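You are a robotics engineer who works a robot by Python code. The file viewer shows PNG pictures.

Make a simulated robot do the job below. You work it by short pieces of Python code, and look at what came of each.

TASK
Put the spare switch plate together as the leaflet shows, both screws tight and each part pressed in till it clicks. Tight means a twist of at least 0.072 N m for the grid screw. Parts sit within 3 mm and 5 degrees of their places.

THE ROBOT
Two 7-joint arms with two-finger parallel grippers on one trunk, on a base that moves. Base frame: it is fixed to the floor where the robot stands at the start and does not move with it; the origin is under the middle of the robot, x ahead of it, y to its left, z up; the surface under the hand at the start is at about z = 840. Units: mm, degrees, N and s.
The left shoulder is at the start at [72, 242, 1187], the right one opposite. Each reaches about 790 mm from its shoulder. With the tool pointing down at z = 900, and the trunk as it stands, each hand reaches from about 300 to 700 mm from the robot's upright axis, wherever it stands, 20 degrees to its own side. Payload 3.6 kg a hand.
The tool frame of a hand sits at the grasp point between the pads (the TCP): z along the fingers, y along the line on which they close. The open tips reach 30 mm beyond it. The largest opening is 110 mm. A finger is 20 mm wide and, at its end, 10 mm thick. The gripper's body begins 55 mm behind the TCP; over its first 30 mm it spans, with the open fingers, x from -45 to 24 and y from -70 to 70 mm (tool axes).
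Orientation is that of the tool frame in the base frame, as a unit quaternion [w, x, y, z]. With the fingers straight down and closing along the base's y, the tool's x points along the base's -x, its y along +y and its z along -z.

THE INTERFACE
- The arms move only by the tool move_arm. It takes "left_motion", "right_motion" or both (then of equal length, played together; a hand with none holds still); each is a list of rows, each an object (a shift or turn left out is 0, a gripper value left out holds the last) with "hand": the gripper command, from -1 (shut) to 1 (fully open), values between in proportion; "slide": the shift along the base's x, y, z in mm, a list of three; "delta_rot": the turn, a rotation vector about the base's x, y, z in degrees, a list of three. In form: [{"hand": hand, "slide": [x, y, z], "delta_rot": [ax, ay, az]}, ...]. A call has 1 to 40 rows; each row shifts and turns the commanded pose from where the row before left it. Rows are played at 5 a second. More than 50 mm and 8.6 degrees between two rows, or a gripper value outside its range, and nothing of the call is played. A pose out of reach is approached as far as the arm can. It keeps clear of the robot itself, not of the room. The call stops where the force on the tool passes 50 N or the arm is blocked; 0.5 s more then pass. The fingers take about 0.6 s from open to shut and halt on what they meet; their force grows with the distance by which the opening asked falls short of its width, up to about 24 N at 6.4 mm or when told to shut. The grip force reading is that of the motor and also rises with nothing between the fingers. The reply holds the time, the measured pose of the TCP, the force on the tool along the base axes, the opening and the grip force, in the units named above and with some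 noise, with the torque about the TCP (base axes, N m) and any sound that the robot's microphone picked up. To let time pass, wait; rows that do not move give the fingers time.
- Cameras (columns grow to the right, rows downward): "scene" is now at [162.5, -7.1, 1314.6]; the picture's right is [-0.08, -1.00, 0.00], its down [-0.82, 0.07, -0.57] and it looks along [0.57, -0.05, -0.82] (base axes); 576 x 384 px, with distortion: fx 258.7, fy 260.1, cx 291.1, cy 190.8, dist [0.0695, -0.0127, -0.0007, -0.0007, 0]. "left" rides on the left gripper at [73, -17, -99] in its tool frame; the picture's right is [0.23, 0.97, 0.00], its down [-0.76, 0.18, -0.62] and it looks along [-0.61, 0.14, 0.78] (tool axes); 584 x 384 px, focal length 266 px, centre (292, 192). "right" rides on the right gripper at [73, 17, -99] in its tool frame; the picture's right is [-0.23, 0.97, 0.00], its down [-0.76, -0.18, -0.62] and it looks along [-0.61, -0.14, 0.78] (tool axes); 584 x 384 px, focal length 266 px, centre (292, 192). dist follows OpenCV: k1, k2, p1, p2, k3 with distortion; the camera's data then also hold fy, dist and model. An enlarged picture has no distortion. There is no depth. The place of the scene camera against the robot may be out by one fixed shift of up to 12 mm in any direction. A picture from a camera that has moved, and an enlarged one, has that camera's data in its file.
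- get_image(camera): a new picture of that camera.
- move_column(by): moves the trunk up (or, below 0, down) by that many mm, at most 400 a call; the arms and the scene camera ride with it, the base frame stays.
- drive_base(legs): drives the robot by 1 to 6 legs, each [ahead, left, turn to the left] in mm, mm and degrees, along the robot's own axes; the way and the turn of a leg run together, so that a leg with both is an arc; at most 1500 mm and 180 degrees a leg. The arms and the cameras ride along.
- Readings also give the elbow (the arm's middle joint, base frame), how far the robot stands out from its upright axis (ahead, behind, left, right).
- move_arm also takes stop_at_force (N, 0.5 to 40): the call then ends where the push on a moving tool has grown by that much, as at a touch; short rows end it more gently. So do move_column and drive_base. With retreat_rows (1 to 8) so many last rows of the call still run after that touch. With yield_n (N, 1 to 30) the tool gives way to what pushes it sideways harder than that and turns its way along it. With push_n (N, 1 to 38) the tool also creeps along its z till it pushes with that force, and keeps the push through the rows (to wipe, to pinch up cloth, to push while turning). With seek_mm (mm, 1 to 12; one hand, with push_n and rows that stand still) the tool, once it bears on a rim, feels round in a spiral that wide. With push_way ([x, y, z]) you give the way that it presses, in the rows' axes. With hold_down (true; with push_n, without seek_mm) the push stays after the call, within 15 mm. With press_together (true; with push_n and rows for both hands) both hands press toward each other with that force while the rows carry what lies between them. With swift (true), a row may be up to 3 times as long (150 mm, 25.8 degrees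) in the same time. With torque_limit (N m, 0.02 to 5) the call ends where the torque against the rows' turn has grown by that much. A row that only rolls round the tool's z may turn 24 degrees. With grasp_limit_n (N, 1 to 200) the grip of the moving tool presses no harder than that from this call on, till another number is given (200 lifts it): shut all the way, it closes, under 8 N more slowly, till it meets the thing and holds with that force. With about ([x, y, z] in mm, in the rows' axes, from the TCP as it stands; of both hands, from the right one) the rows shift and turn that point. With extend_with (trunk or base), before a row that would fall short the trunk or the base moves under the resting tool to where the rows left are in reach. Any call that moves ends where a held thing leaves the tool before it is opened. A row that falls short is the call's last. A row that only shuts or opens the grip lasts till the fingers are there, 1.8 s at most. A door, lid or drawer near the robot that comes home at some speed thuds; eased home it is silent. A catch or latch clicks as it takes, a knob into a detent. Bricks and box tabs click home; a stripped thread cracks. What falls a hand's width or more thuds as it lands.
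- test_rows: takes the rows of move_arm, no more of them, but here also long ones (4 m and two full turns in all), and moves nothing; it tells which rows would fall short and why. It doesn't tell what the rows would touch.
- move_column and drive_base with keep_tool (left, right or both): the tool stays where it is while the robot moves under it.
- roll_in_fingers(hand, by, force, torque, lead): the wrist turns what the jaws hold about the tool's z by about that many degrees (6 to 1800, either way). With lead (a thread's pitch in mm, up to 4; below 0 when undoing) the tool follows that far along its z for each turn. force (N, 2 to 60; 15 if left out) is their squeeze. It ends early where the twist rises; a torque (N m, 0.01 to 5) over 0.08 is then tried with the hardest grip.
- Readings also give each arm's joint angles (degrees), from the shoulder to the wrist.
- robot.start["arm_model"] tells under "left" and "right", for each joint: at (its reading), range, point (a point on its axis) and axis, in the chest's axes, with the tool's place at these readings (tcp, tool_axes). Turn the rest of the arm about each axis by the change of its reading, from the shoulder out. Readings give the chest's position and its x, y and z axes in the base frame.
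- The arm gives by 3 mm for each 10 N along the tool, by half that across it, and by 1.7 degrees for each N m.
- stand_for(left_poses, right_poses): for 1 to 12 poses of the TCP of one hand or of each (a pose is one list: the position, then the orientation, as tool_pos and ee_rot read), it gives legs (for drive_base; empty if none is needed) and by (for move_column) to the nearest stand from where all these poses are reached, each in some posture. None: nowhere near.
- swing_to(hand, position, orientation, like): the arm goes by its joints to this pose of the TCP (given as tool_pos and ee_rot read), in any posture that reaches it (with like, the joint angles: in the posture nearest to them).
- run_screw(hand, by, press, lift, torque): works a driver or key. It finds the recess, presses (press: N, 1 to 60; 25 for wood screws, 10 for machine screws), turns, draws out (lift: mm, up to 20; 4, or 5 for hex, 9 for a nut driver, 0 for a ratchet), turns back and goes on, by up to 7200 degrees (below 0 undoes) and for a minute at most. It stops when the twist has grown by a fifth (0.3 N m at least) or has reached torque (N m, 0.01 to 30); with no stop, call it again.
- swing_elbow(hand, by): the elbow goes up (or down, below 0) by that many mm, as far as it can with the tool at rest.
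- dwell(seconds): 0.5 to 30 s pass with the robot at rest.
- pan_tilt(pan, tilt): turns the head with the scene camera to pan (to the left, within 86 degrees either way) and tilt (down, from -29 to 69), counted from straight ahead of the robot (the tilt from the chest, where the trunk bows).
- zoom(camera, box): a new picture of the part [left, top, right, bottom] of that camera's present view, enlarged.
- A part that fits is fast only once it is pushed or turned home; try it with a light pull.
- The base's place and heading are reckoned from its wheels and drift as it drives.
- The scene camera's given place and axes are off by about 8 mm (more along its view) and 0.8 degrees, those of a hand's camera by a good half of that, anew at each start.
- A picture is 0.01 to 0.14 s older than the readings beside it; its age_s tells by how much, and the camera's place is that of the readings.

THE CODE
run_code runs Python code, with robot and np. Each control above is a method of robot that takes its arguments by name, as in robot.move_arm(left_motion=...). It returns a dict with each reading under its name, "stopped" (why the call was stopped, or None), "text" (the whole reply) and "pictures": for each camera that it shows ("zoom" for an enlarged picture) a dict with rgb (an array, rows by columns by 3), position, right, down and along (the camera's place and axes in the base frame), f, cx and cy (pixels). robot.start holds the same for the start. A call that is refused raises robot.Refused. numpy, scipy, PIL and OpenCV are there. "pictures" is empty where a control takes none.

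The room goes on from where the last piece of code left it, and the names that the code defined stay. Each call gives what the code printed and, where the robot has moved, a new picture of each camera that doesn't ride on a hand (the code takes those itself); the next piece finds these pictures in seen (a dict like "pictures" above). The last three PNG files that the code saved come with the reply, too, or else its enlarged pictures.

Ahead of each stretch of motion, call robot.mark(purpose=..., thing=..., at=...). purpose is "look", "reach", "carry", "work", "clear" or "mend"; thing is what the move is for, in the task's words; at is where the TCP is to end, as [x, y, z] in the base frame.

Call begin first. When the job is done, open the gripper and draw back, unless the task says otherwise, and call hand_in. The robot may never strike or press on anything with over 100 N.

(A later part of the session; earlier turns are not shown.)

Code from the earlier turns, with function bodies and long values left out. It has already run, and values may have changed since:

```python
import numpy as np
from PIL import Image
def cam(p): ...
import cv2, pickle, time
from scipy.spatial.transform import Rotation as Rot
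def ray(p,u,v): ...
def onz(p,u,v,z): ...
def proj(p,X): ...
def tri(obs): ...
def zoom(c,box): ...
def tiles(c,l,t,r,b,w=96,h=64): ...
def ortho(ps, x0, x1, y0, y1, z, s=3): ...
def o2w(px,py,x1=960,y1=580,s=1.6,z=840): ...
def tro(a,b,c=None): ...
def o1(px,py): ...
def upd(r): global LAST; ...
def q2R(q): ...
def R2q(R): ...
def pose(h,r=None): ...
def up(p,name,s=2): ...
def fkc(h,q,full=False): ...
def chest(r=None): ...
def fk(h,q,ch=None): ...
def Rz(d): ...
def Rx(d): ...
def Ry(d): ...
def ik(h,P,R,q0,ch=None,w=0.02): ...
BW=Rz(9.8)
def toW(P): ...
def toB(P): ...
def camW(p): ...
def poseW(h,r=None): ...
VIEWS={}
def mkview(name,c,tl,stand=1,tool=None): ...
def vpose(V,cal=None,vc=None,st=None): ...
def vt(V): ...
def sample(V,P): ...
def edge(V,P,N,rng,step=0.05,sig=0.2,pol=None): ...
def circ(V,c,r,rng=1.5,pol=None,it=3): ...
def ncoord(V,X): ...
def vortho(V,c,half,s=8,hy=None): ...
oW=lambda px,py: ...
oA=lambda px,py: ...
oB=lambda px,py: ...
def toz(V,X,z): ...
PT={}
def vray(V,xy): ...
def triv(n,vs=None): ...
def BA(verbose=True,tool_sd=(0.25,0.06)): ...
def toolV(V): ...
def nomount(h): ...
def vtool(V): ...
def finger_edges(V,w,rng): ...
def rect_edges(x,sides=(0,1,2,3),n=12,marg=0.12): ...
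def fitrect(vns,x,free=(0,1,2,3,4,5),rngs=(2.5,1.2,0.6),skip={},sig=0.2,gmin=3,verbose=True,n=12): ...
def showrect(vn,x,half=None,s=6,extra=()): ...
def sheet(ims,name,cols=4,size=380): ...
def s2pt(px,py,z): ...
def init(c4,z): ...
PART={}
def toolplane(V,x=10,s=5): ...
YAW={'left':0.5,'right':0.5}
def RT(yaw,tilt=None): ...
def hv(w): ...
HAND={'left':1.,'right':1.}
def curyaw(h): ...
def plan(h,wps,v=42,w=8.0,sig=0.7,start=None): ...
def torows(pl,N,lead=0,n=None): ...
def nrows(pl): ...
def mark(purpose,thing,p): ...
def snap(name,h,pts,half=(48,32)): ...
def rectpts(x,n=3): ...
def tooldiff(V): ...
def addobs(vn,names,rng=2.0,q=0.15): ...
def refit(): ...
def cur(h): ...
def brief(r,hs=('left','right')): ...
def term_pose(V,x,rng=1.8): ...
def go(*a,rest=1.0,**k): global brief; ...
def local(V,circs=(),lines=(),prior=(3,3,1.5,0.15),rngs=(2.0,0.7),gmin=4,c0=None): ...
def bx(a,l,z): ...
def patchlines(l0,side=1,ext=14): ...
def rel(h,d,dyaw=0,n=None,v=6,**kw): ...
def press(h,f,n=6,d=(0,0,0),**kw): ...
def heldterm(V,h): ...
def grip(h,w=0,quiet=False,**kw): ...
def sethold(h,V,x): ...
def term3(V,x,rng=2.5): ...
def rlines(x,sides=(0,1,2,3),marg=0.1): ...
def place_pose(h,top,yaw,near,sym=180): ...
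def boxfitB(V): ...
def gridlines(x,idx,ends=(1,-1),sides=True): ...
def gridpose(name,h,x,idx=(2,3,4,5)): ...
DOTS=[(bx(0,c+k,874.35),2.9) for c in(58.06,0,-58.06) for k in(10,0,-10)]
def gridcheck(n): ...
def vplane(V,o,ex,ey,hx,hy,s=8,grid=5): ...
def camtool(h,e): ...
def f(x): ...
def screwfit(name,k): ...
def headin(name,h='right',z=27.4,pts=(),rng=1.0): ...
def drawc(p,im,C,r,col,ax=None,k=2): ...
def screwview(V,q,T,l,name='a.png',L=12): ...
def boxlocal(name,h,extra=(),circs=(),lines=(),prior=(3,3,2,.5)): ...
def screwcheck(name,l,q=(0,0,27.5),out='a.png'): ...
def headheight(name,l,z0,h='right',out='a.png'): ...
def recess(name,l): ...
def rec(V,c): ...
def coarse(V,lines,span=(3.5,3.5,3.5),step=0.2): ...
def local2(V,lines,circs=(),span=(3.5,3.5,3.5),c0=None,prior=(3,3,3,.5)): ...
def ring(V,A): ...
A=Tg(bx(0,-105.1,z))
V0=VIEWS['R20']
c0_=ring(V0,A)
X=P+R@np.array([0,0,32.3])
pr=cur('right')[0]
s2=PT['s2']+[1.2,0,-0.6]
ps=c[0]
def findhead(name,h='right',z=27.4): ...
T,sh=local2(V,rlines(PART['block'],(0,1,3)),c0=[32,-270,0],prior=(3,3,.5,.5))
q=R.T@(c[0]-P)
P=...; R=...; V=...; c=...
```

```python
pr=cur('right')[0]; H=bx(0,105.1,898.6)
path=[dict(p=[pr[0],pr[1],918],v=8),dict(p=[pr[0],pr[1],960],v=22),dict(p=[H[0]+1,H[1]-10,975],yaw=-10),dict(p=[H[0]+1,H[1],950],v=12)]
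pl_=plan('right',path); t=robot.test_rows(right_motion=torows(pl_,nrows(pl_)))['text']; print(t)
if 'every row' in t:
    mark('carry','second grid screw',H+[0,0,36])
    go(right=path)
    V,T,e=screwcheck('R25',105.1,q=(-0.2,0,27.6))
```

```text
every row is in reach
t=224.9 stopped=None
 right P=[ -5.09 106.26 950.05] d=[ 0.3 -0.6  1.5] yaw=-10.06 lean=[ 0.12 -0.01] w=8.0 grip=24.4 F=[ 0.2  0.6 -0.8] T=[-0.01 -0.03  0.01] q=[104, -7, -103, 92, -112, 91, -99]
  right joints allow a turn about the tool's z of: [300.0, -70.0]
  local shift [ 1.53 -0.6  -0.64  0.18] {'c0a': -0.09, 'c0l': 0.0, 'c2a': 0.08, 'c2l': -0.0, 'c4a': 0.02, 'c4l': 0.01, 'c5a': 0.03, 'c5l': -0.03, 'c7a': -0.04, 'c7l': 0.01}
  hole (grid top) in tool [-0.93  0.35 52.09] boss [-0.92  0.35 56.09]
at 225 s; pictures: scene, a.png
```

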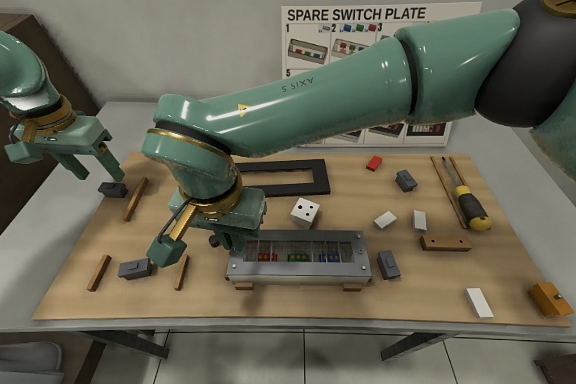

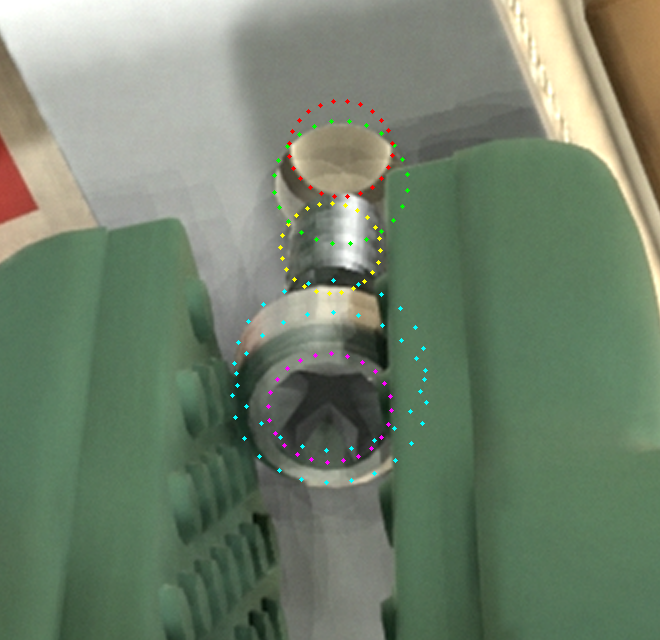

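```python
P,R=cur('right'); d=R@np.array([e[0]-0.1,e[1]-0.15,0])
rows=[{'slide':(BW.T@np.array([d[0],d[1],-2.5])).tolist()},{'slide':[0,0,-4]},{'slide':[0,0,-3]},{'slide':[0,0,-1.3]}]
r=upd(robot.move_arm(right_motion=rows)); time.sleep(1); brief(r,['right'])
V,T,e=screwcheck('R26',105.1,q=(-0.5,0,27.6))
d=R@np.array([e[0]-0.1,e[1]-0.1,0])*0.7
if np.linalg.norm(d)<1.2:
    mark('work','second grid screw',cur('right')[0]-[0,0,6])
    press('right',3,n=7,d=[d[0],d[1],0])
    V,T,e=screwcheck('R27',105.1,q=(-0.5,0,27.6))
```

```text
t=226.0 stopped=None
 right P=[ -3.81 106.82 939.18] d=[-0.1  0.3  2.2] yaw=-10.10 lean=[ 0.12 -0.08] w=8.0 grip=24.1 F=[-1.2  0.4 -0.2] T=[-0.03  0.04  0.  ] q=[102, -7, -104, 92, -113, 90, -99]
  right joints allow a turn about the tool's z of: [300.0, -70.0]
  local shift [ 1.28 -0.88 -1.02  0.12] {'c0a': -0.11, 'c0l': 0.0, 'c2a': 0.07, 'c2l': 0.01, 'c4a': 0.04, 'c4l': 0.02, 'c5a': 0.04, 'c5l': -0.04, 'c7a': 0.01, 'c7l': -0.05, 'c8a': -0.06, 'c8l': 0.06}
  hole (grid top) in tool [ 0.31 -0.67 41.6 ] boss [ 0.32 -0.67 45.6 ]
t=227.8 stopped=None
 right P=[ -2.71 105.78 933.34] d=[-1.9  0.1  0.9] yaw=-10.00 lean=[0.13 0.03] w=8.0 grip=24.2 F=[ 0.   0.3 -0.7] T=[ 0.03  0.01 -0.01] q=[102, -7, -105, 92, -113, 89, -98]
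  left_mean force: [0.3, -0.13, -0.04] | right_mean force: [0.12, 0.26, -0.19] | right joints allow a turn about the tool's z of: [290.0, -70.0]
  local shift [ 3.24 -1.43 -0.79  0.21] {'c0a': -0.1, 'c0l': 0.03, 'c2a': 0.08, 'c2l': 0.01, 'c4a': 0.02, 'c4l': -0.05, 'c5a': 0.03, 'c5l': -0.03, 'c7a': 0.0, 'c7l': 0.01, 'c8a': -0.04, 'c8l': 0.04}
  hole (grid top) in tool [-0.3  -0.13 35.52] boss [-0.3  -0.14 39.52]
at 228 s; pictures: scene, a.png
```

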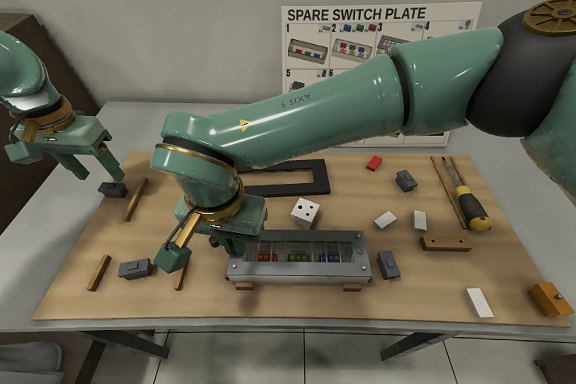

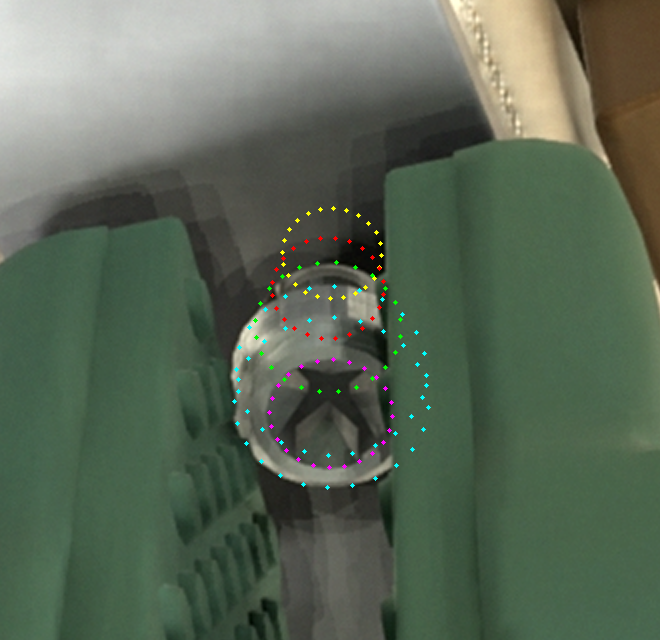

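```python
r=upd(robot.roll_in_fingers(hand='right',by=1740,force=15,lead=0.8)); HAND['right']=hv(r['right_width']); time.sleep(1); brief(r,['right'])
P,R=cur('right'); V=snap('R28','right',[P+R@np.array([0,0,30])]+[d[0] for d in DOTS]); up(V['full'],'a.png',1); up(V['tiles'][1],'b.png',1)
T,sh=local(V,DOTS,[],prior=(3,3,2,.5),rngs=(2.5,1,.6)); A=T(bx(0,105.1,898.6)); c=ring(V,A); print((R.T@(A-P)).round(2),c and ((c[0]-A).round(2),c[1:]))
```

```text
t=291.9 stopped=None
 right P=[ -4.93 105.35 931.51] d=[-0.1  0.7  1.7] yaw=78.29 lean=[0.78 0.64] w=15.7 grip=0.0 F=[0.1 0.9 0.9] T=[ 0.03 -0.01 -0.03] q=[93, -5, -96, 92, -128, 101, 169]
  left_mean force: [-0.11, -0.23, 0.09] | right_mean force: [0.13, 0.06, -0.35] | fingers rolled: 1350.0 | strokes: 8
  local shift [ 1.26 -0.79 -0.09  0.5 ] {'c0a': -0.03, 'c0l': -0.0, 'c1a': 0.03, 'c1l': 0.0}
[-0.44  0.48 33.  ] (array([ 0.22, -0.27,  5.  ]), (np.float64(2.8150105322351324), 0.053309464260695355, 0.18590920966733104))
at 292 s; pictures: scene, a.png, b.png
```

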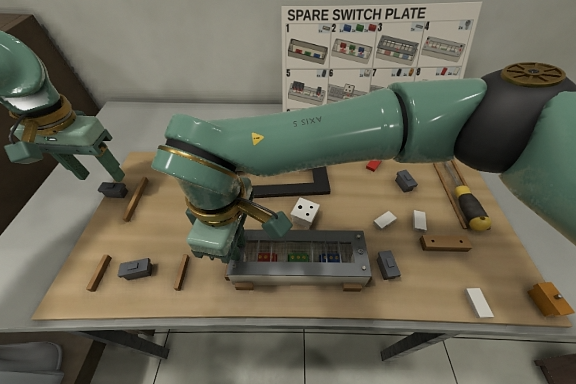

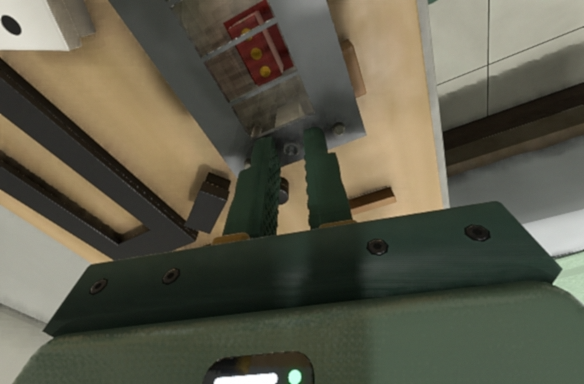

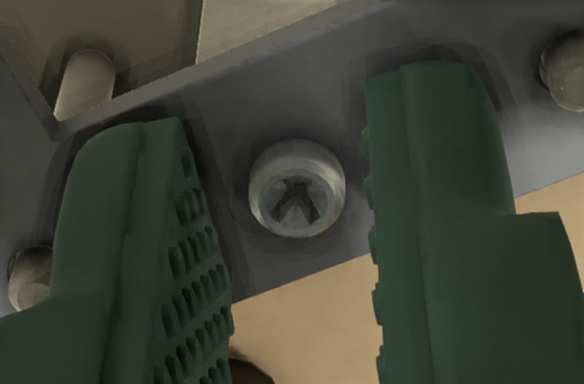

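```python
YAW['right']=-281.7
phi=45; Dh=np.array([0,-np.sin(np.radians(phi)),-np.cos(np.radians(phi))]); G=np.array([80,-70,1030.])
RR=Rx(phi)@RT(-270); RL=Rx(-phi)@RT(-90); print(RR.round(2),RL.round(2),Dh)
for h,P,R,q0 in(('right',G-26.8*RR[:,2],RR,[95,30,-100,110,-120,70,110]),('left',G-54*Dh,RL,[100,20,-105,110,115,-60,30])):
    q,e=ik(h,toB(P),BW.T@R,q0); print(h,P.round(0),q.round(0),round(e,1),toW(fk(h,q)[2][3]).round(0))
pr=cur('right')[0]
path=[dict(p=[pr[0],pr[1],972],v=18),dict(p=[140,-335,972],yaw=-180.3,w=42),dict(p=[144,-350.4,925],v=18)]
pl_=plan('right',path); t=robot.test_rows(right_motion=torows(pl_,nrows(pl_)))['text']; print(t)
if 'every row' in t:
    mark('reach','screwdriver',[144,-350.4,889])
    go(right=path)
    V=snap('R29','right',[[a,-350+j,862] for a in range(60,265,20) for j in(-14,14)])
    up(V['full'],'a.png'); Image.fromarray(np.rot90(vortho(V,[160,-350,862],110,6,35),-1)).save('b.png')
```

```text
[[ 0.   -1.    0.  ]
 [-0.71 -0.    0.71]
 [-0.71 -0.   -0.71]] [[-0.    1.    0.  ]
 [ 0.71  0.   -0.71]
 [-0.71 -0.   -0.71]] [ 0.         -0.70710678 -0.70710678]
right [  80.  -89. 1049.] [ 89.  50. -79. 113. -89.  66. 128.] 0.0 [ -79. -463. 1158.]
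left [  80.  -32. 1068.] [103.  30. -93. 106. 122. -53.  -7.] 0.0 [ -20.  374. 1209.]
every row is in reach
t=296.3 stopped=None
 right P=[ 144.78 -349.8   925.6 ] d=[-1.4  0.   0.9] yaw=-179.89 lean=[-0.02  0.23] w=41.5 grip=0.0 F=[-0.1  0.3  0.3] T=[-0.    0.01  0.01] q=[108, 55, -116, 91, -109, 85, 10]
  right joints allow a turn about the tool's z of: [170.0, -180.0]
at 296 s; pictures: scene, a.png, b.png
```

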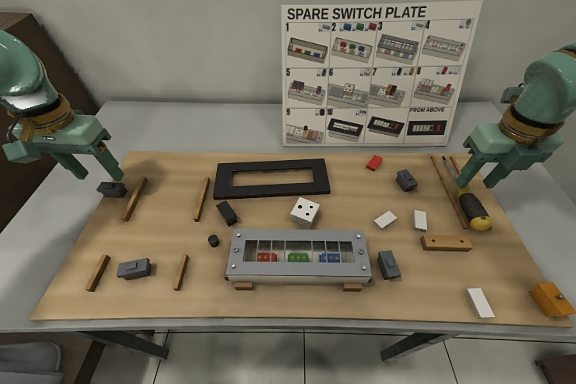

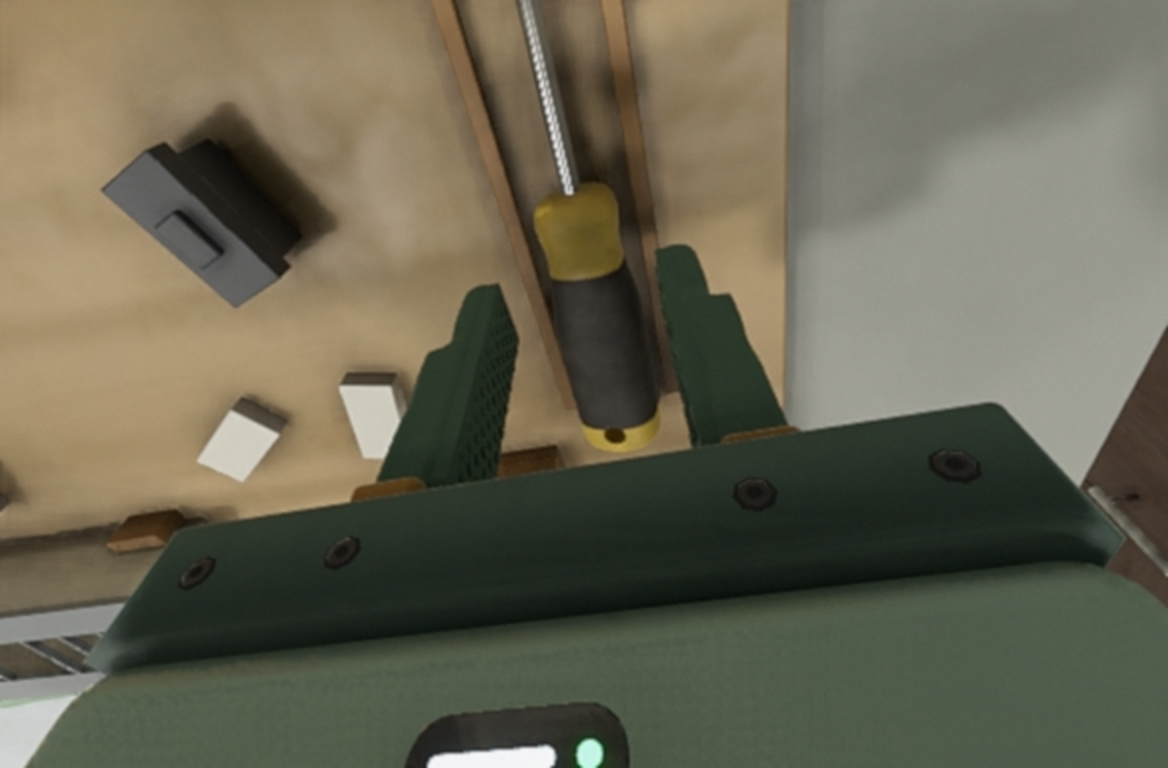

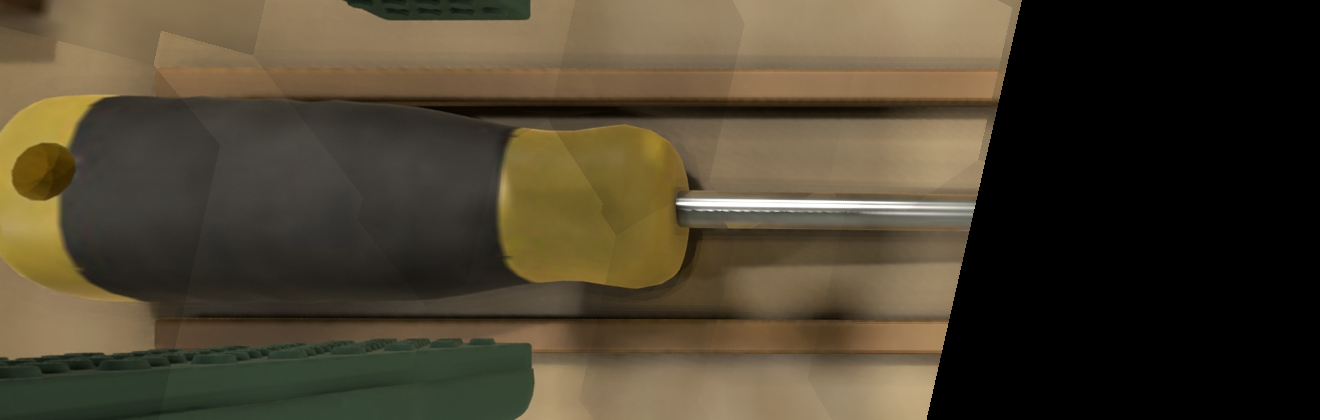

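```python
rl=fitrect(['R2','S2','R0'],[166,-330.2,855.6,-0.3,196,6],free=(1,2,3,5),skip={v:(0,2) for v in('R2','S2','R0')},rngs=(2,1,.5))
V=snap('R29b','right',rectpts(PART['swD'])+rectpts(PART['w2'])+[[a,-330,856] for a in(120,160,200)])
T,sh=local2(V,rlines(PART['swD'])+rlines(PART['w2']),c0=[150,-300,0],prior=(3,3,1,.3)); print(sh)
ztip=rl[2]+sh[2]+1.5; tgt=np.array([146,-349.6,ztip+31.7]); print(tgt)
if 886<tgt[2]<891:
    go(right=[dict(p=tgt,yaw=-180.3,v=14,w=38)])
    grip('right',0)
    V=snap('R30','right',[[a,-350+j,862] for a in range(80,225,20) for j in(-10,10)])
    Image.fromarray(np.rot90(vortho(V,[160,-350,862],110,6,35),-1)).save('b.png')
```

```text
[ 1.6600e+02 -3.3092e+02  8.5483e+02 -4.6000e-01  1.9600e+02  1.8100e+00] R2[-,-0.1,-,-0.0] S2[-,0.0,-,0.1] R0[-,0.2,-,-0.4]
  local shift [ 0.13  0.48 -0.38  0.31] {'l0': 0.11, 'l1': -0.24, 'l2': 0.07, 'l3': -0.18, 'l4': -0.11, 'l5': -0.04, 'l6': -0.03, 'l7': -0.12}
  coarse [ 1.3 -0.1  0.1]
[ 1.4337415   0.38460854 -0.27931462  0.30917473]
[ 146.         -349.6         887.75187035]
t=298.0 stopped=None
 right P=[ 146.38 -350.24  886.99] d=[-1.2  1.2  2.3] yaw=-180.31 lean=[-0.16 -0.03] w=38.6 grip=0.0 F=[-1.   0.7  1.1] T=[ 0.    0.   -0.01] q=[102, 53, -117, 88, -109, 79, 12]
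  right joints allow a turn about the tool's z of: [160.0, -180.0]
t=298.5 stopped=None
 right P=[ 145.63 -350.74  887.96] d=[-0.6  1.7  1.5] yaw=-180.77 lean=[-0.07 -0.08] w=26.7 grip=24.1 F=[-0.5 -0.5  0.3] T=[ 0.03 -0.   -0.03] q=[102, 53, -117, 88, -109, 79, 13]
  left_mean force: [0.3, 0.09, -0.13] | right_mean force: [-0.05, 0.31, 0.7] | right joints allow a turn about the tool's z of: [160.0, -180.0]
at 299 s; pictures: scene, b.png
```

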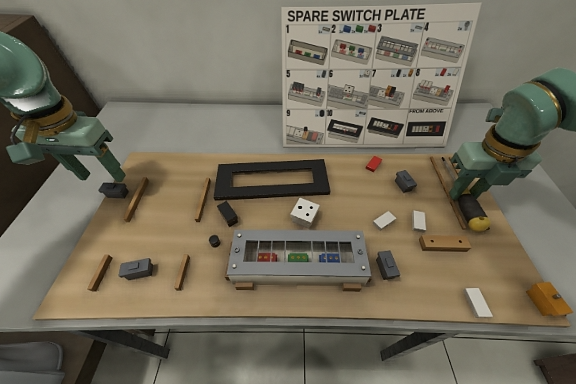

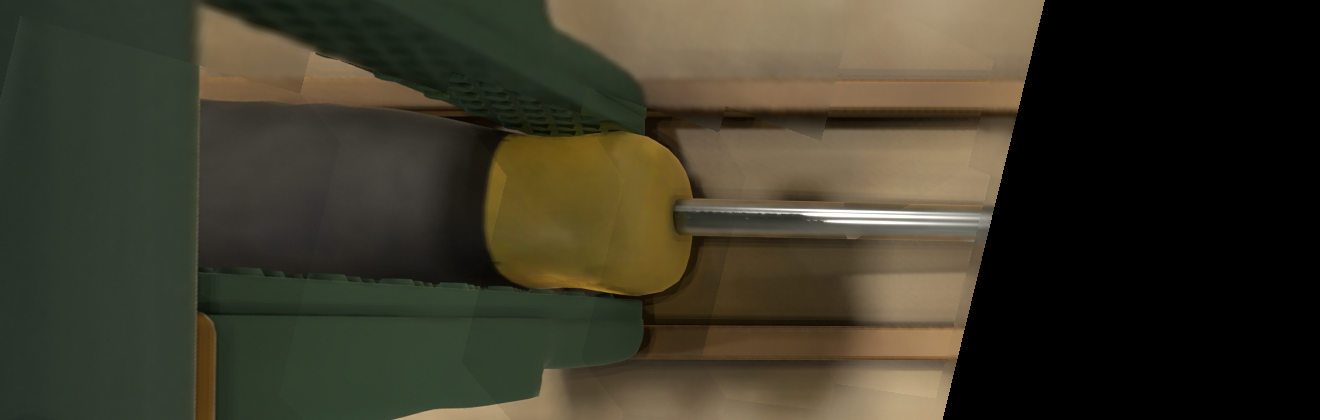

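```python
DRV_PICK=cur('right')
pr=cur('right')[0]; pl=cur('left')[0]
RR=Rx(42.6)@RT(-270); PR=G-26.3*RR[:,2]; PL=G-132*Dh
tR=Rz(270)@Rx(42.6)@Rz(-270); tL=Rz(90)@Rx(-45)@Rz(-90)
pathR=[dict(p=[pr[0],pr[1],915],v=12),dict(p=[pr[0]-4,pr[1]+8,975],yaw=-190,v=24),dict(p=PR,yaw=-270,tilt=tR)]
pathL=[dict(p=[pl[0]-5,pl[1]-10,990],v=30),dict(p=PL-30*Dh,yaw=-90,tilt=tL,w=50),dict(p=PL,v=14)]
go(left=pathL,right=pathR,test=True)
```

```text
20 {'left': 20, 'right': 19} every row is in reach
at 299 s; pictures: scene
```

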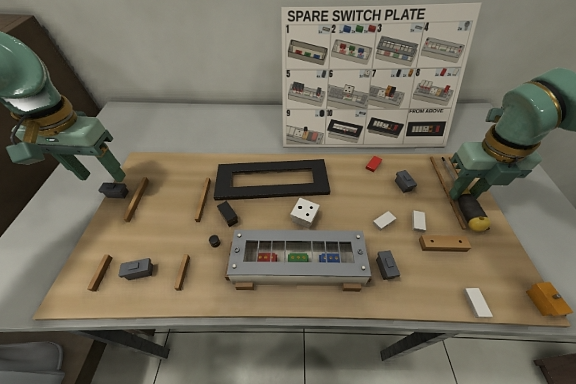

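```python
mark('carry','screwdriver',PR)
go(left=pathL,right=pathR,lead={'left':2})
PL_,RL_=cur('left'); PR_,RR_=cur('right'); Gm=PR_+26.3*RR_[:,2]
ax=[Gm+Dh*s for s in range(-90,125,15)]
VL=snap('L30','left',ax); VS=snap('S30','scene',ax+[PL_+RL_[:,2]*20]); VR=snap('R31','right',ax)
up(VL['full'],'a.png'); Image.fromarray(vplane(VS,Gm,Dh,np.cross([1,0,0],Dh)*-1,150,50,5,10)).save('b.png')
```

```text
t=303.2 stopped=None
 left P=[  81.56   24.31 1122.66] d=[-1.2 -0.8  2.4] yaw=-90.29 lean=[ -0.24 -40.33] w=49.8 grip=0.2 F=[-0.3 -0.1 -1.5] T=[ 0.   -0.02  0.02] q=[107, 39, -88, 108, 134, -62, -10]
 right P=[  81.15  -88.21 1047.4 ] d=[-1.1  1.3  2.6] yaw=-269.43 lean=[-0.55 38.75] w=26.6 grip=23.9 F=[ 0.9 -1.  -1.7] T=[0.02 0.01 0.03] q=[97, 50, -89, 112, -84, 63, 128]
  left joints allow a turn about the tool's z of: [220.0, -210.0] | right joints allow a turn about the tool's z of: [40.0, -300.0]
at 303 s; pictures: scene, a.png, b.png
```

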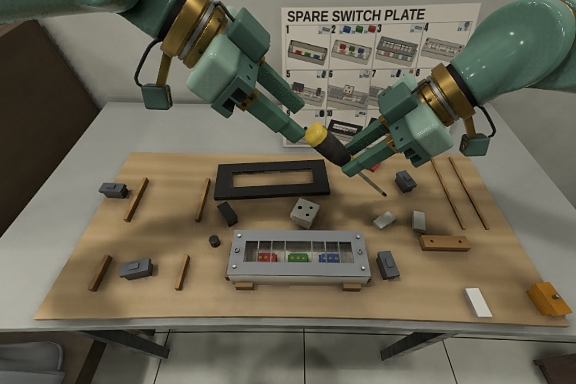

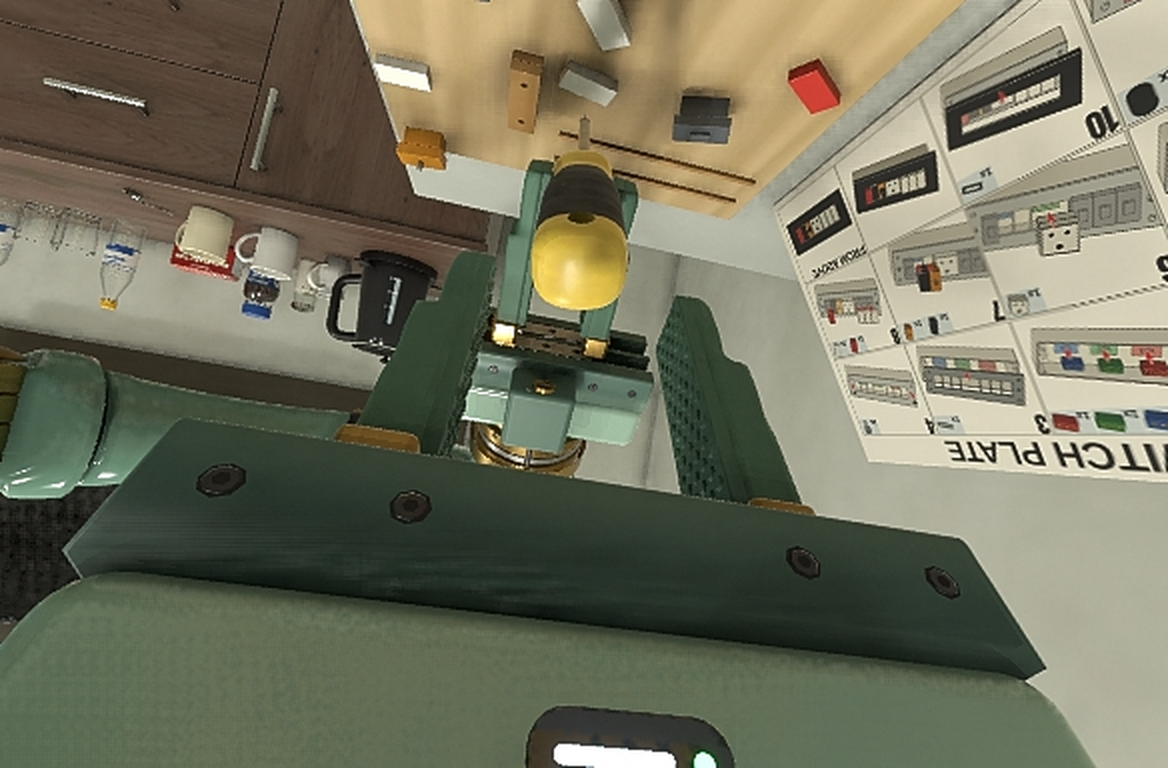

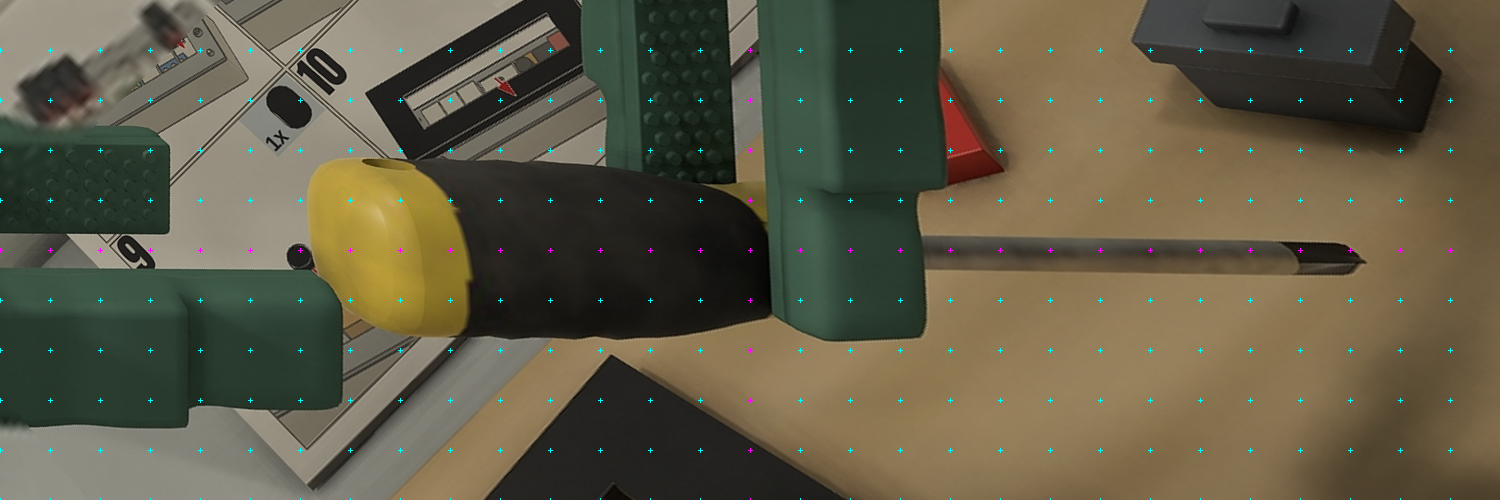

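```python
PROF=[(-80,12.5),(-72,16.2),(-55,16.2),(-40,16),(-25,15.2),(-10,13),(9,13.4),(25,3),(60,3),(100,3),(117,0.2)]
def drvview(V,Gp,D,box,k=2):
    p=zoom(V['cam'],box); pos,R=vpose(V); p=dict(p,position=pos,right=R[:,0],down=R[:,1],along=R[:,2])
    im=cv2.resize(p['rgb'],None,fx=k,fy=k,interpolation=cv2.INTER_CUBIC); e1=np.cross(D,[1,0,0.01]); e1/=np.linalg.norm(e1); ax=np.stack([e1,np.cross(D,e1)],1)
    for s,r in PROF: drawc(p,im,Gp+D*s,r,(255,0,255) if s<20 else (0,255,0),ax,k)
    return im,p
Dm=RR_@np.array([np.cos(np.radians(2.4)),0,np.sin(np.radians(2.4))])
im,pL=drvview(VL,Gm,Dm,[215,52,375,158]); Image.fromarray(im).save('a.png')
u,v=proj(vt(VL)[0],Gm+Dm*110); im,pL2=drvview(VL,Gm,Dm,[u-48,v-32,u+48,v+32]); Image.fromarray(im).save('b.png')
print(Gm,Dm,RL_.T@Dm,RL_.T@(Gm-PL_))
```

```text
[  80.90000873  -70.42199901 1028.02907321] [ 0.00423149 -0.70752864 -0.706672  ] [-0.00502551  0.00850044  0.99995124] [-6.69055570e-01 -8.92762342e-02  1.33902032e+02]
at 303 s; pictures: a.png, b.png
```

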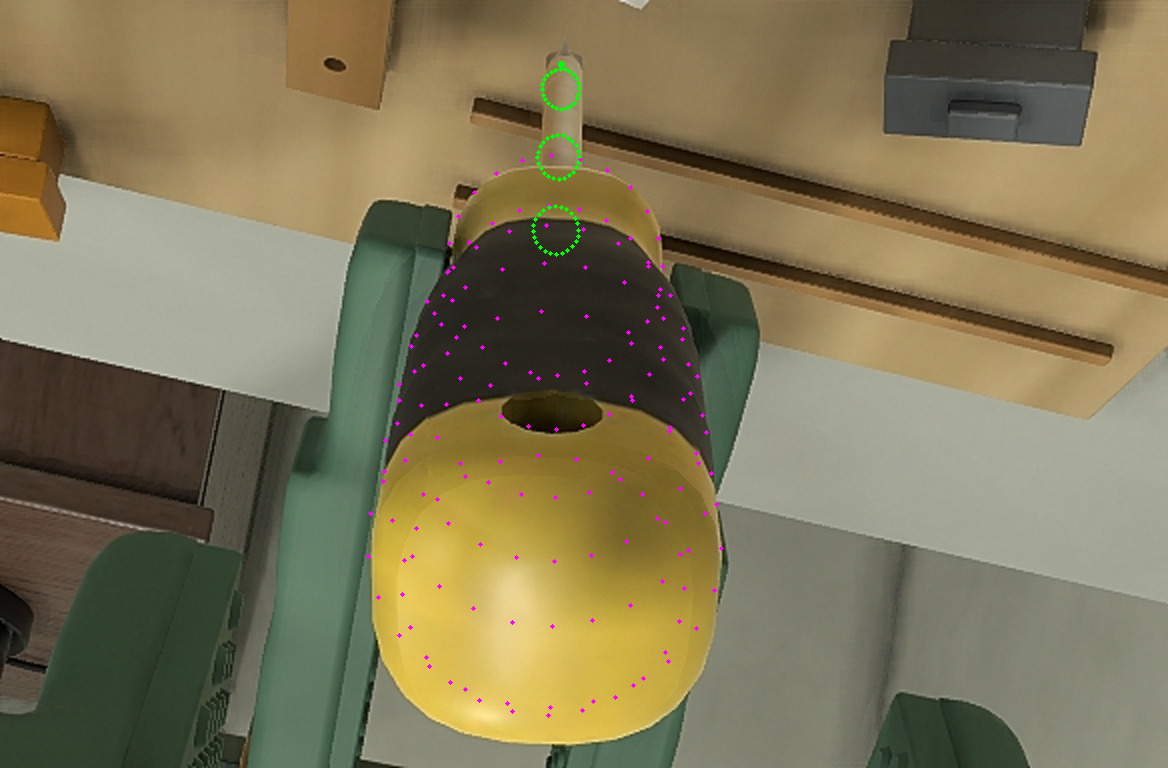

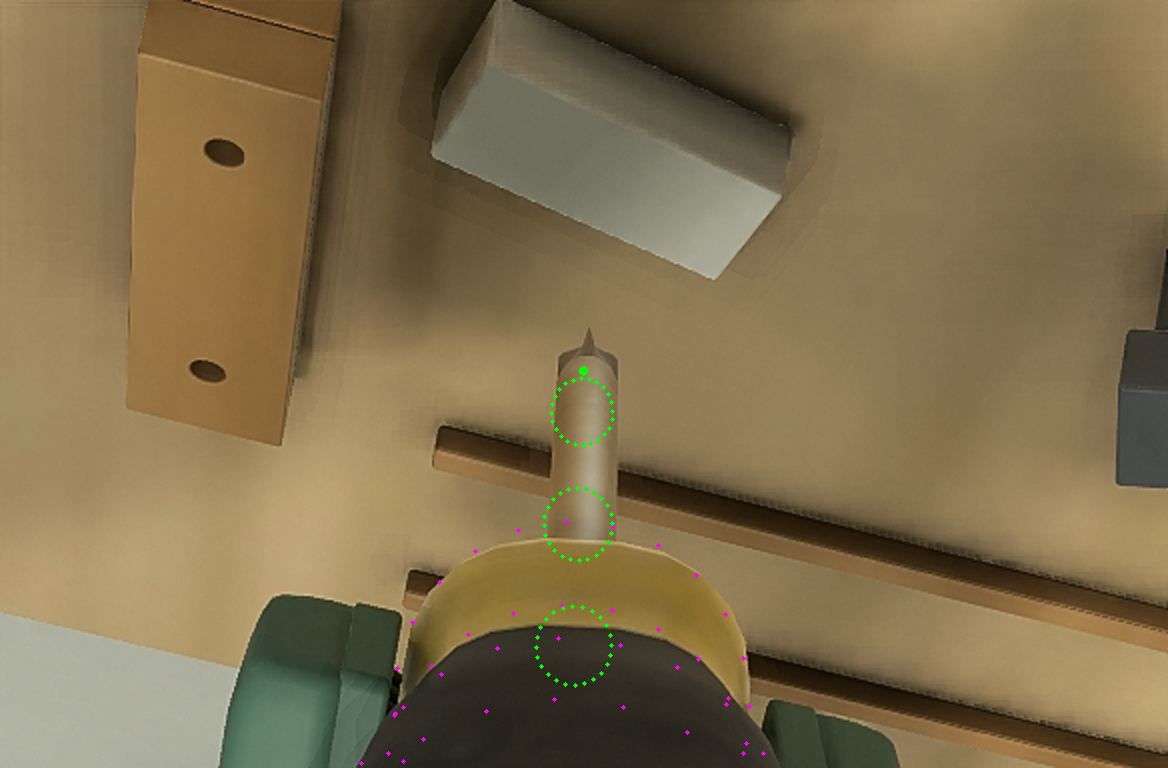

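```python
E_=np.cross([1,0,0],Dh)*-1; ps=vpose(VS)[0]
sp=lambda px,py: Gm+Dh*(px/5-150)+E_*(50-py/5)
n1=np.cross(sp(440,249)-ps,sp(1365,261)-ps); n1/=np.linalg.norm(n1)
o,d1=ray(pL,547/2,560/2); _,d2=ray(pL2,589/2,327/2); n2=np.cross(d1,d2); n2/=np.linalg.norm(n2)
D=np.cross(n1,n2); D/=np.linalg.norm(D); D*=np.sign(D@Dh)
X0=np.linalg.solve(np.array([n1,n2,D]),[n1@ps,n2@o,D@Gm])
ds=sp(1365,262)-ps; ds/=np.linalg.norm(ds); Am=2*np.eye(3)-np.outer(ds,ds)-np.outer(d2,d2); tipw=np.linalg.solve(Am,ps-ds*(ds@ps)+o-d2*(d2@o))
print('axis in left tool',(RL_.T@D).round(4),(RL_.T@(X0-PL_)).round(2),'tip',(RL_.T@(tipw-PL_)).round(2),'s_tip',(tipw-X0)@D)
rv=np.cross(RL_[:,2],D); Rn=Rot.from_rotvec(rv).as_matrix()@RL_; Pn=X0-D*56; print(np.degrees(rv),Pn,RL_.T@(Pn-PL_))
```

```text
axis in left tool [0.0097 0.0065 0.9999] [-0.0000e+00  3.0000e-02  1.3389e+02] tip [  1.45   0.81 257.5 ] s_tip 123.6134822460987
[ 0.55376592 -0.26680776  0.26112938] [  80.89423908  -30.90970422 1067.71830994] [-0.5459545  -0.33365857 77.89862002]
at 303 s; pictures: none, as the robot has not moved
```

```python
mark('reach','screwdriver',Pn)
go(left=[dict(p=Pn,R=Rn,yaw=YAW['left'],v=18,w=46)])
PL_,RL_=cur('left'); print('offset',(RL_.T@(X0-PL_)).round(2),(RL_.T@D).round(4))
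VL=snap('L31','left',[X0+D*123]); im,pL=drvview(VL,X0,D,[195,60,395,192]); Image.fromarray(im).save('a.png')
VS=snap('S31','scene',[X0+D*s for s in range(-110,125,15)]); Image.fromarray(vplane(VS,Gm,Dh,E_,150,50,5,10)).save('b.png')
```

```text
t=305.0 stopped=None
 left P=[  80.03  -29.75 1068.22] d=[-1.6 -1.2 -0. ] yaw=-90.04 lean=[ 3.000e-02 -4.031e+01] w=46.1 grip=0.1 F=[0.  0.3 0.3] T=[ 0.02 -0.06 -0.01] q=[104, 30, -93, 106, 122, -53, -7]
  left joints allow a turn about the tool's z of: [180.0, -220.0]
offset [3.000e-02 9.500e-01 5.717e+01] [0.009  0.0017 1.    ]
at 305 s; pictures: scene, a.png, b.png
```

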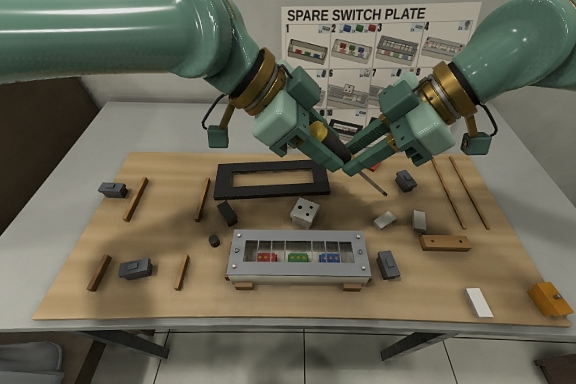

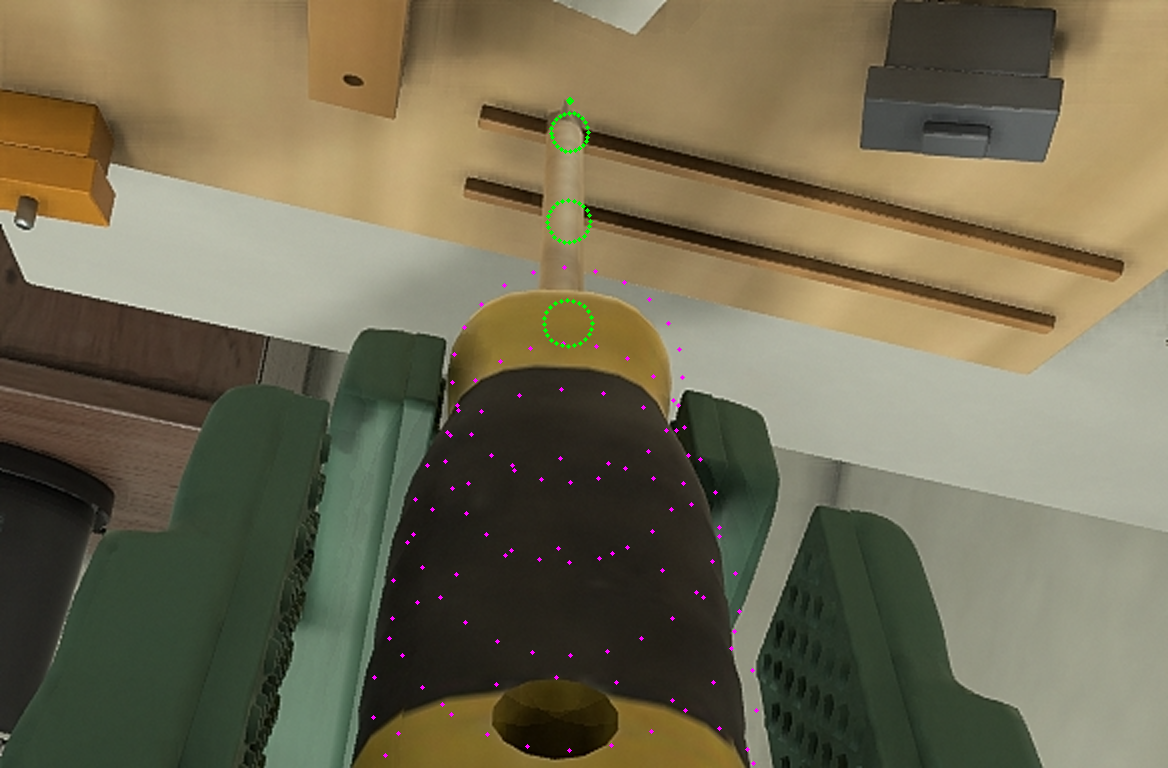

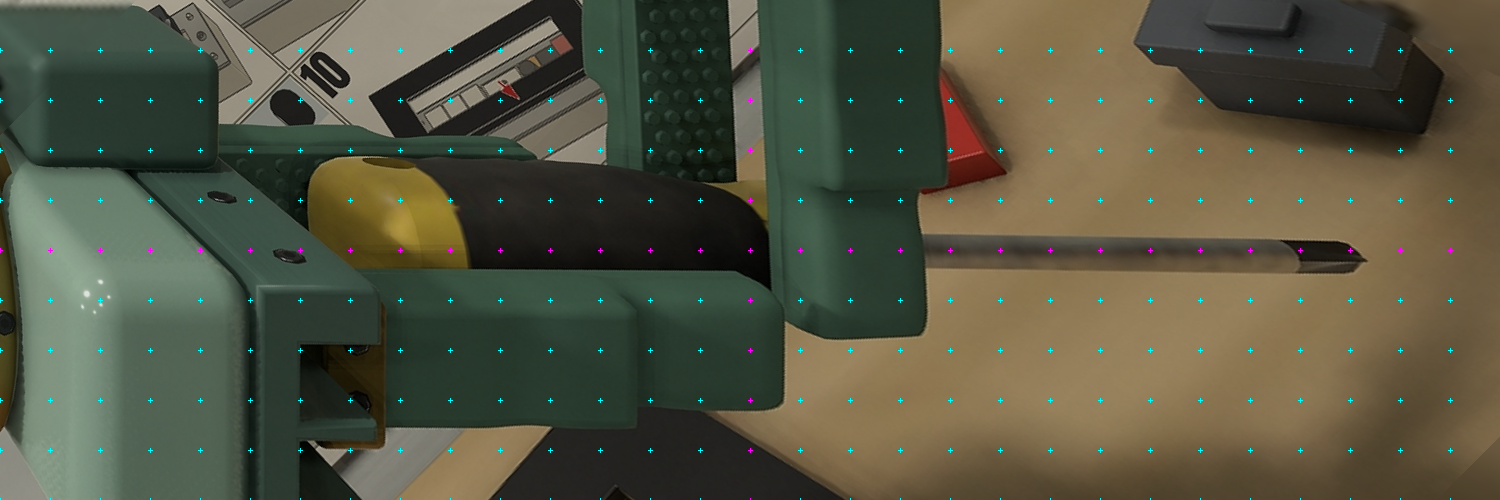

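```python
d=RL_@np.array([-1.8,0,0])
r=upd(robot.move_arm(left_motion=[{'slide':(BW.T@d).tolist()},{},{'hand':-1}])); HAND['left']=-1; time.sleep(.8); brief(r)
def tipview(name,q=(0,0,180),out='a.png',h='left'):
    P,R=cur(h); V=snap(name,h,[P+R@np.array(q,float)]); p=vt(V)[1]
    im=cv2.resize(p['rgb'],None,fx=2,fy=2,interpolation=cv2.INTER_CUBIC)
    for s,rr in((q[2],.2),(q[2]-20,3),(q[2]-50,3),(q[2]-114.6,13.4)): drawc(p,im,P+R@np.array([q[0],q[1],s]),rr,(0,255,0),R)
    Image.fromarray(im).save(out); return V,p
VL,pL=tipview('L32',(0,0,180.8))
PL_,RL_=cur('left')
VS=snap('S32','scene',[X0+D*s for s in range(-110,125,15)]); Image.fromarray(vplane(VS,Gm,Dh,E_,150,50,5,10)).save('b.png')
```

```text
t=306.5 stopped=None
 left P=[  79.44  -32.15 1070.31] d=[ 0.5  0.1 -0.4] yaw=-90.07 lean=[ -0.07 -40.25] w=32.9 grip=24.0 F=[ 0.8  1.2 -0.3] T=[-0.04 -0.01  0.  ] q=[104, 30, -93, 106, 123, -53, -6]
 right P=[  80.7   -88.36 1047.93] d=[-1.1  0.5  1.6] yaw=-269.40 lean=[-0.57 38.76] w=26.6 grip=23.8 F=[ 0.5 -0.  -0.1] T=[0.03 0.01 0.01] q=[98, 50, -89, 112, -84, 63, 128]
  left_mean force: [0.11, 0.31, -0.04] | right_mean force: [0.01, 0.07, -0.95] | left joints allow a turn about the tool's z of: [180.0, -220.0]
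at 307 s; pictures: scene, a.png, b.png
```

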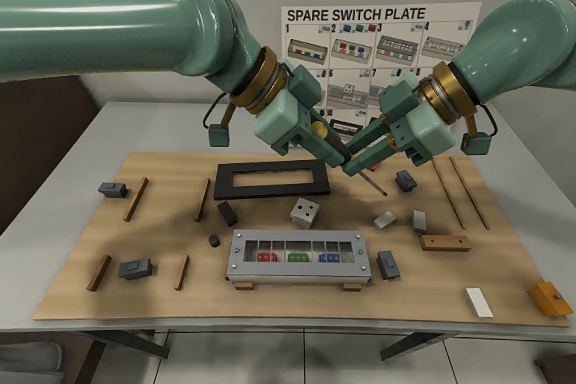

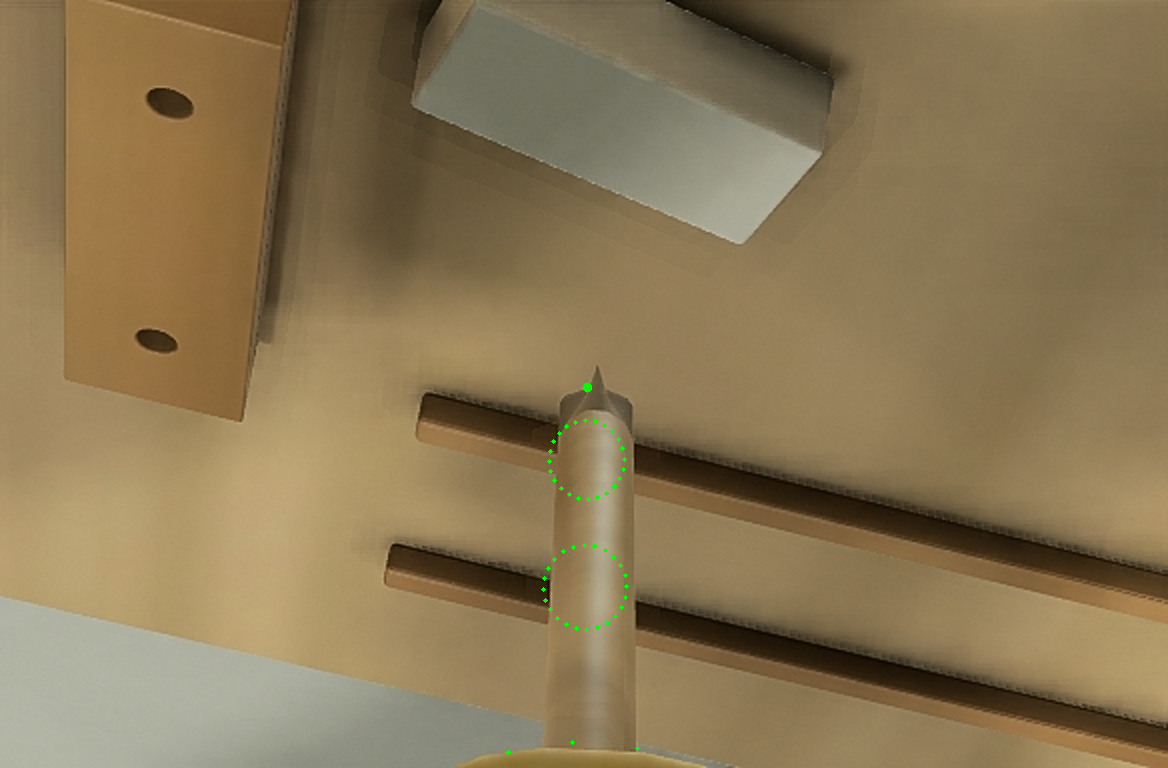

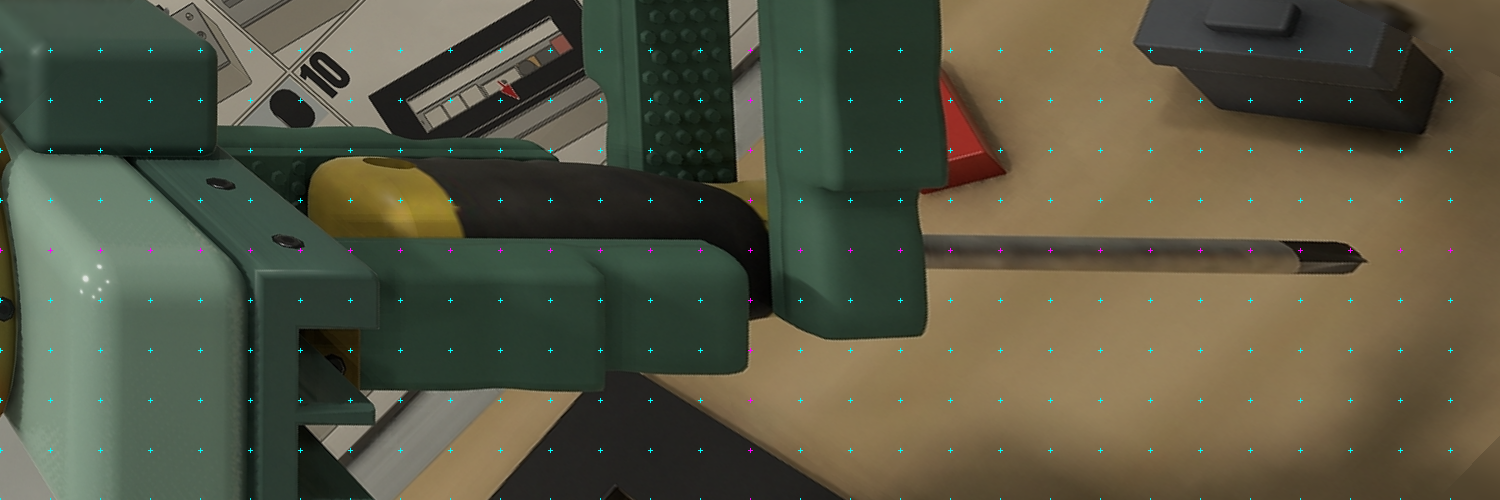

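```python
HO_R=cur('right'); HO_L=cur('left')
mark('clear','screwdriver',[80,-290,1085])
grip('right',46,quiet=True)
PR_,RR_=cur('right'); TIPQ=np.array([1.9,0.7,181.0])
H=bx(0,-105.1,902.6); P=H+[0,0,11]-RT(-90)@TIPQ
pathR=[dict(p=PR_-RR_[:,2]*55,v=20),dict(p=[80,-290,1085])]
pathL=[dict(p=P+[0,0,22],yaw=-90,v=25),dict(p=P,v=10)]
mark('carry','screwdriver',P)
go(left=pathL,right=pathR,lead={'left':4})
PL_,RL_=cur('left')
V=snap('L33','left',[PL_+RL_@TIPQ]+[d[0] for d in DOTS]+[bx(a,l,898.6) for a in(-35,35) for l in(-110,-60)]); up(V['full'],'a.png',1); up(V['tiles'][1],'b.png')
VS=snap('S33','scene',[H+[0,0,8],DOTS[1][0],DOTS[4][0]]); up(VS['tiles'][1],'c.png')
```

```text
t=307.1 stopped=None
 right P=[  81.31  -88.48 1047.39] d=[-0.4  1.2  1.9] yaw=-269.39 lean=[-0.22 38.77] w=45.5 grip=0.0 F=[-0.6 -0.3 -0.7] T=[-0.01  0.03  0.02] q=[98, 50, -89, 112, -85, 63, 128]
  left_mean force: [0.02, -0.04, 0.38] | right_mean force: [0.24, -0.21, 0.04] | right joints allow a turn about the tool's z of: [40.0, -300.0]
t=310.4 stopped=None
 left P=[  -5.92 -105.39 1093.94] d=[-0.6 -0.8  1.5] yaw=-90.10 lean=[0.08 0.06] w=32.9 grip=24.2 F=[-0.  -0.4 -1.8] T=[-0.03  0.   -0.02] q=[132, -8, -105, 90, 150, -88, 23]
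 right P=[  78.98 -288.96 1084.59] d=[0.1 0.3 2.4] yaw=-269.38 lean=[-0.23 38.84] w=45.5 grip=0.1 F=[ 0.7 -0.3 -0.8] T=[ 0.   -0.02  0.  ] q=[103, 74, -88, 103, -76, 90, 89]
  left joints allow a turn about the tool's z of: [250.0, -160.0] | right joints allow a turn about the tool's z of: [80.0, -260.0]
at 310 s; pictures: scene, a.png, b.png, c.png
```

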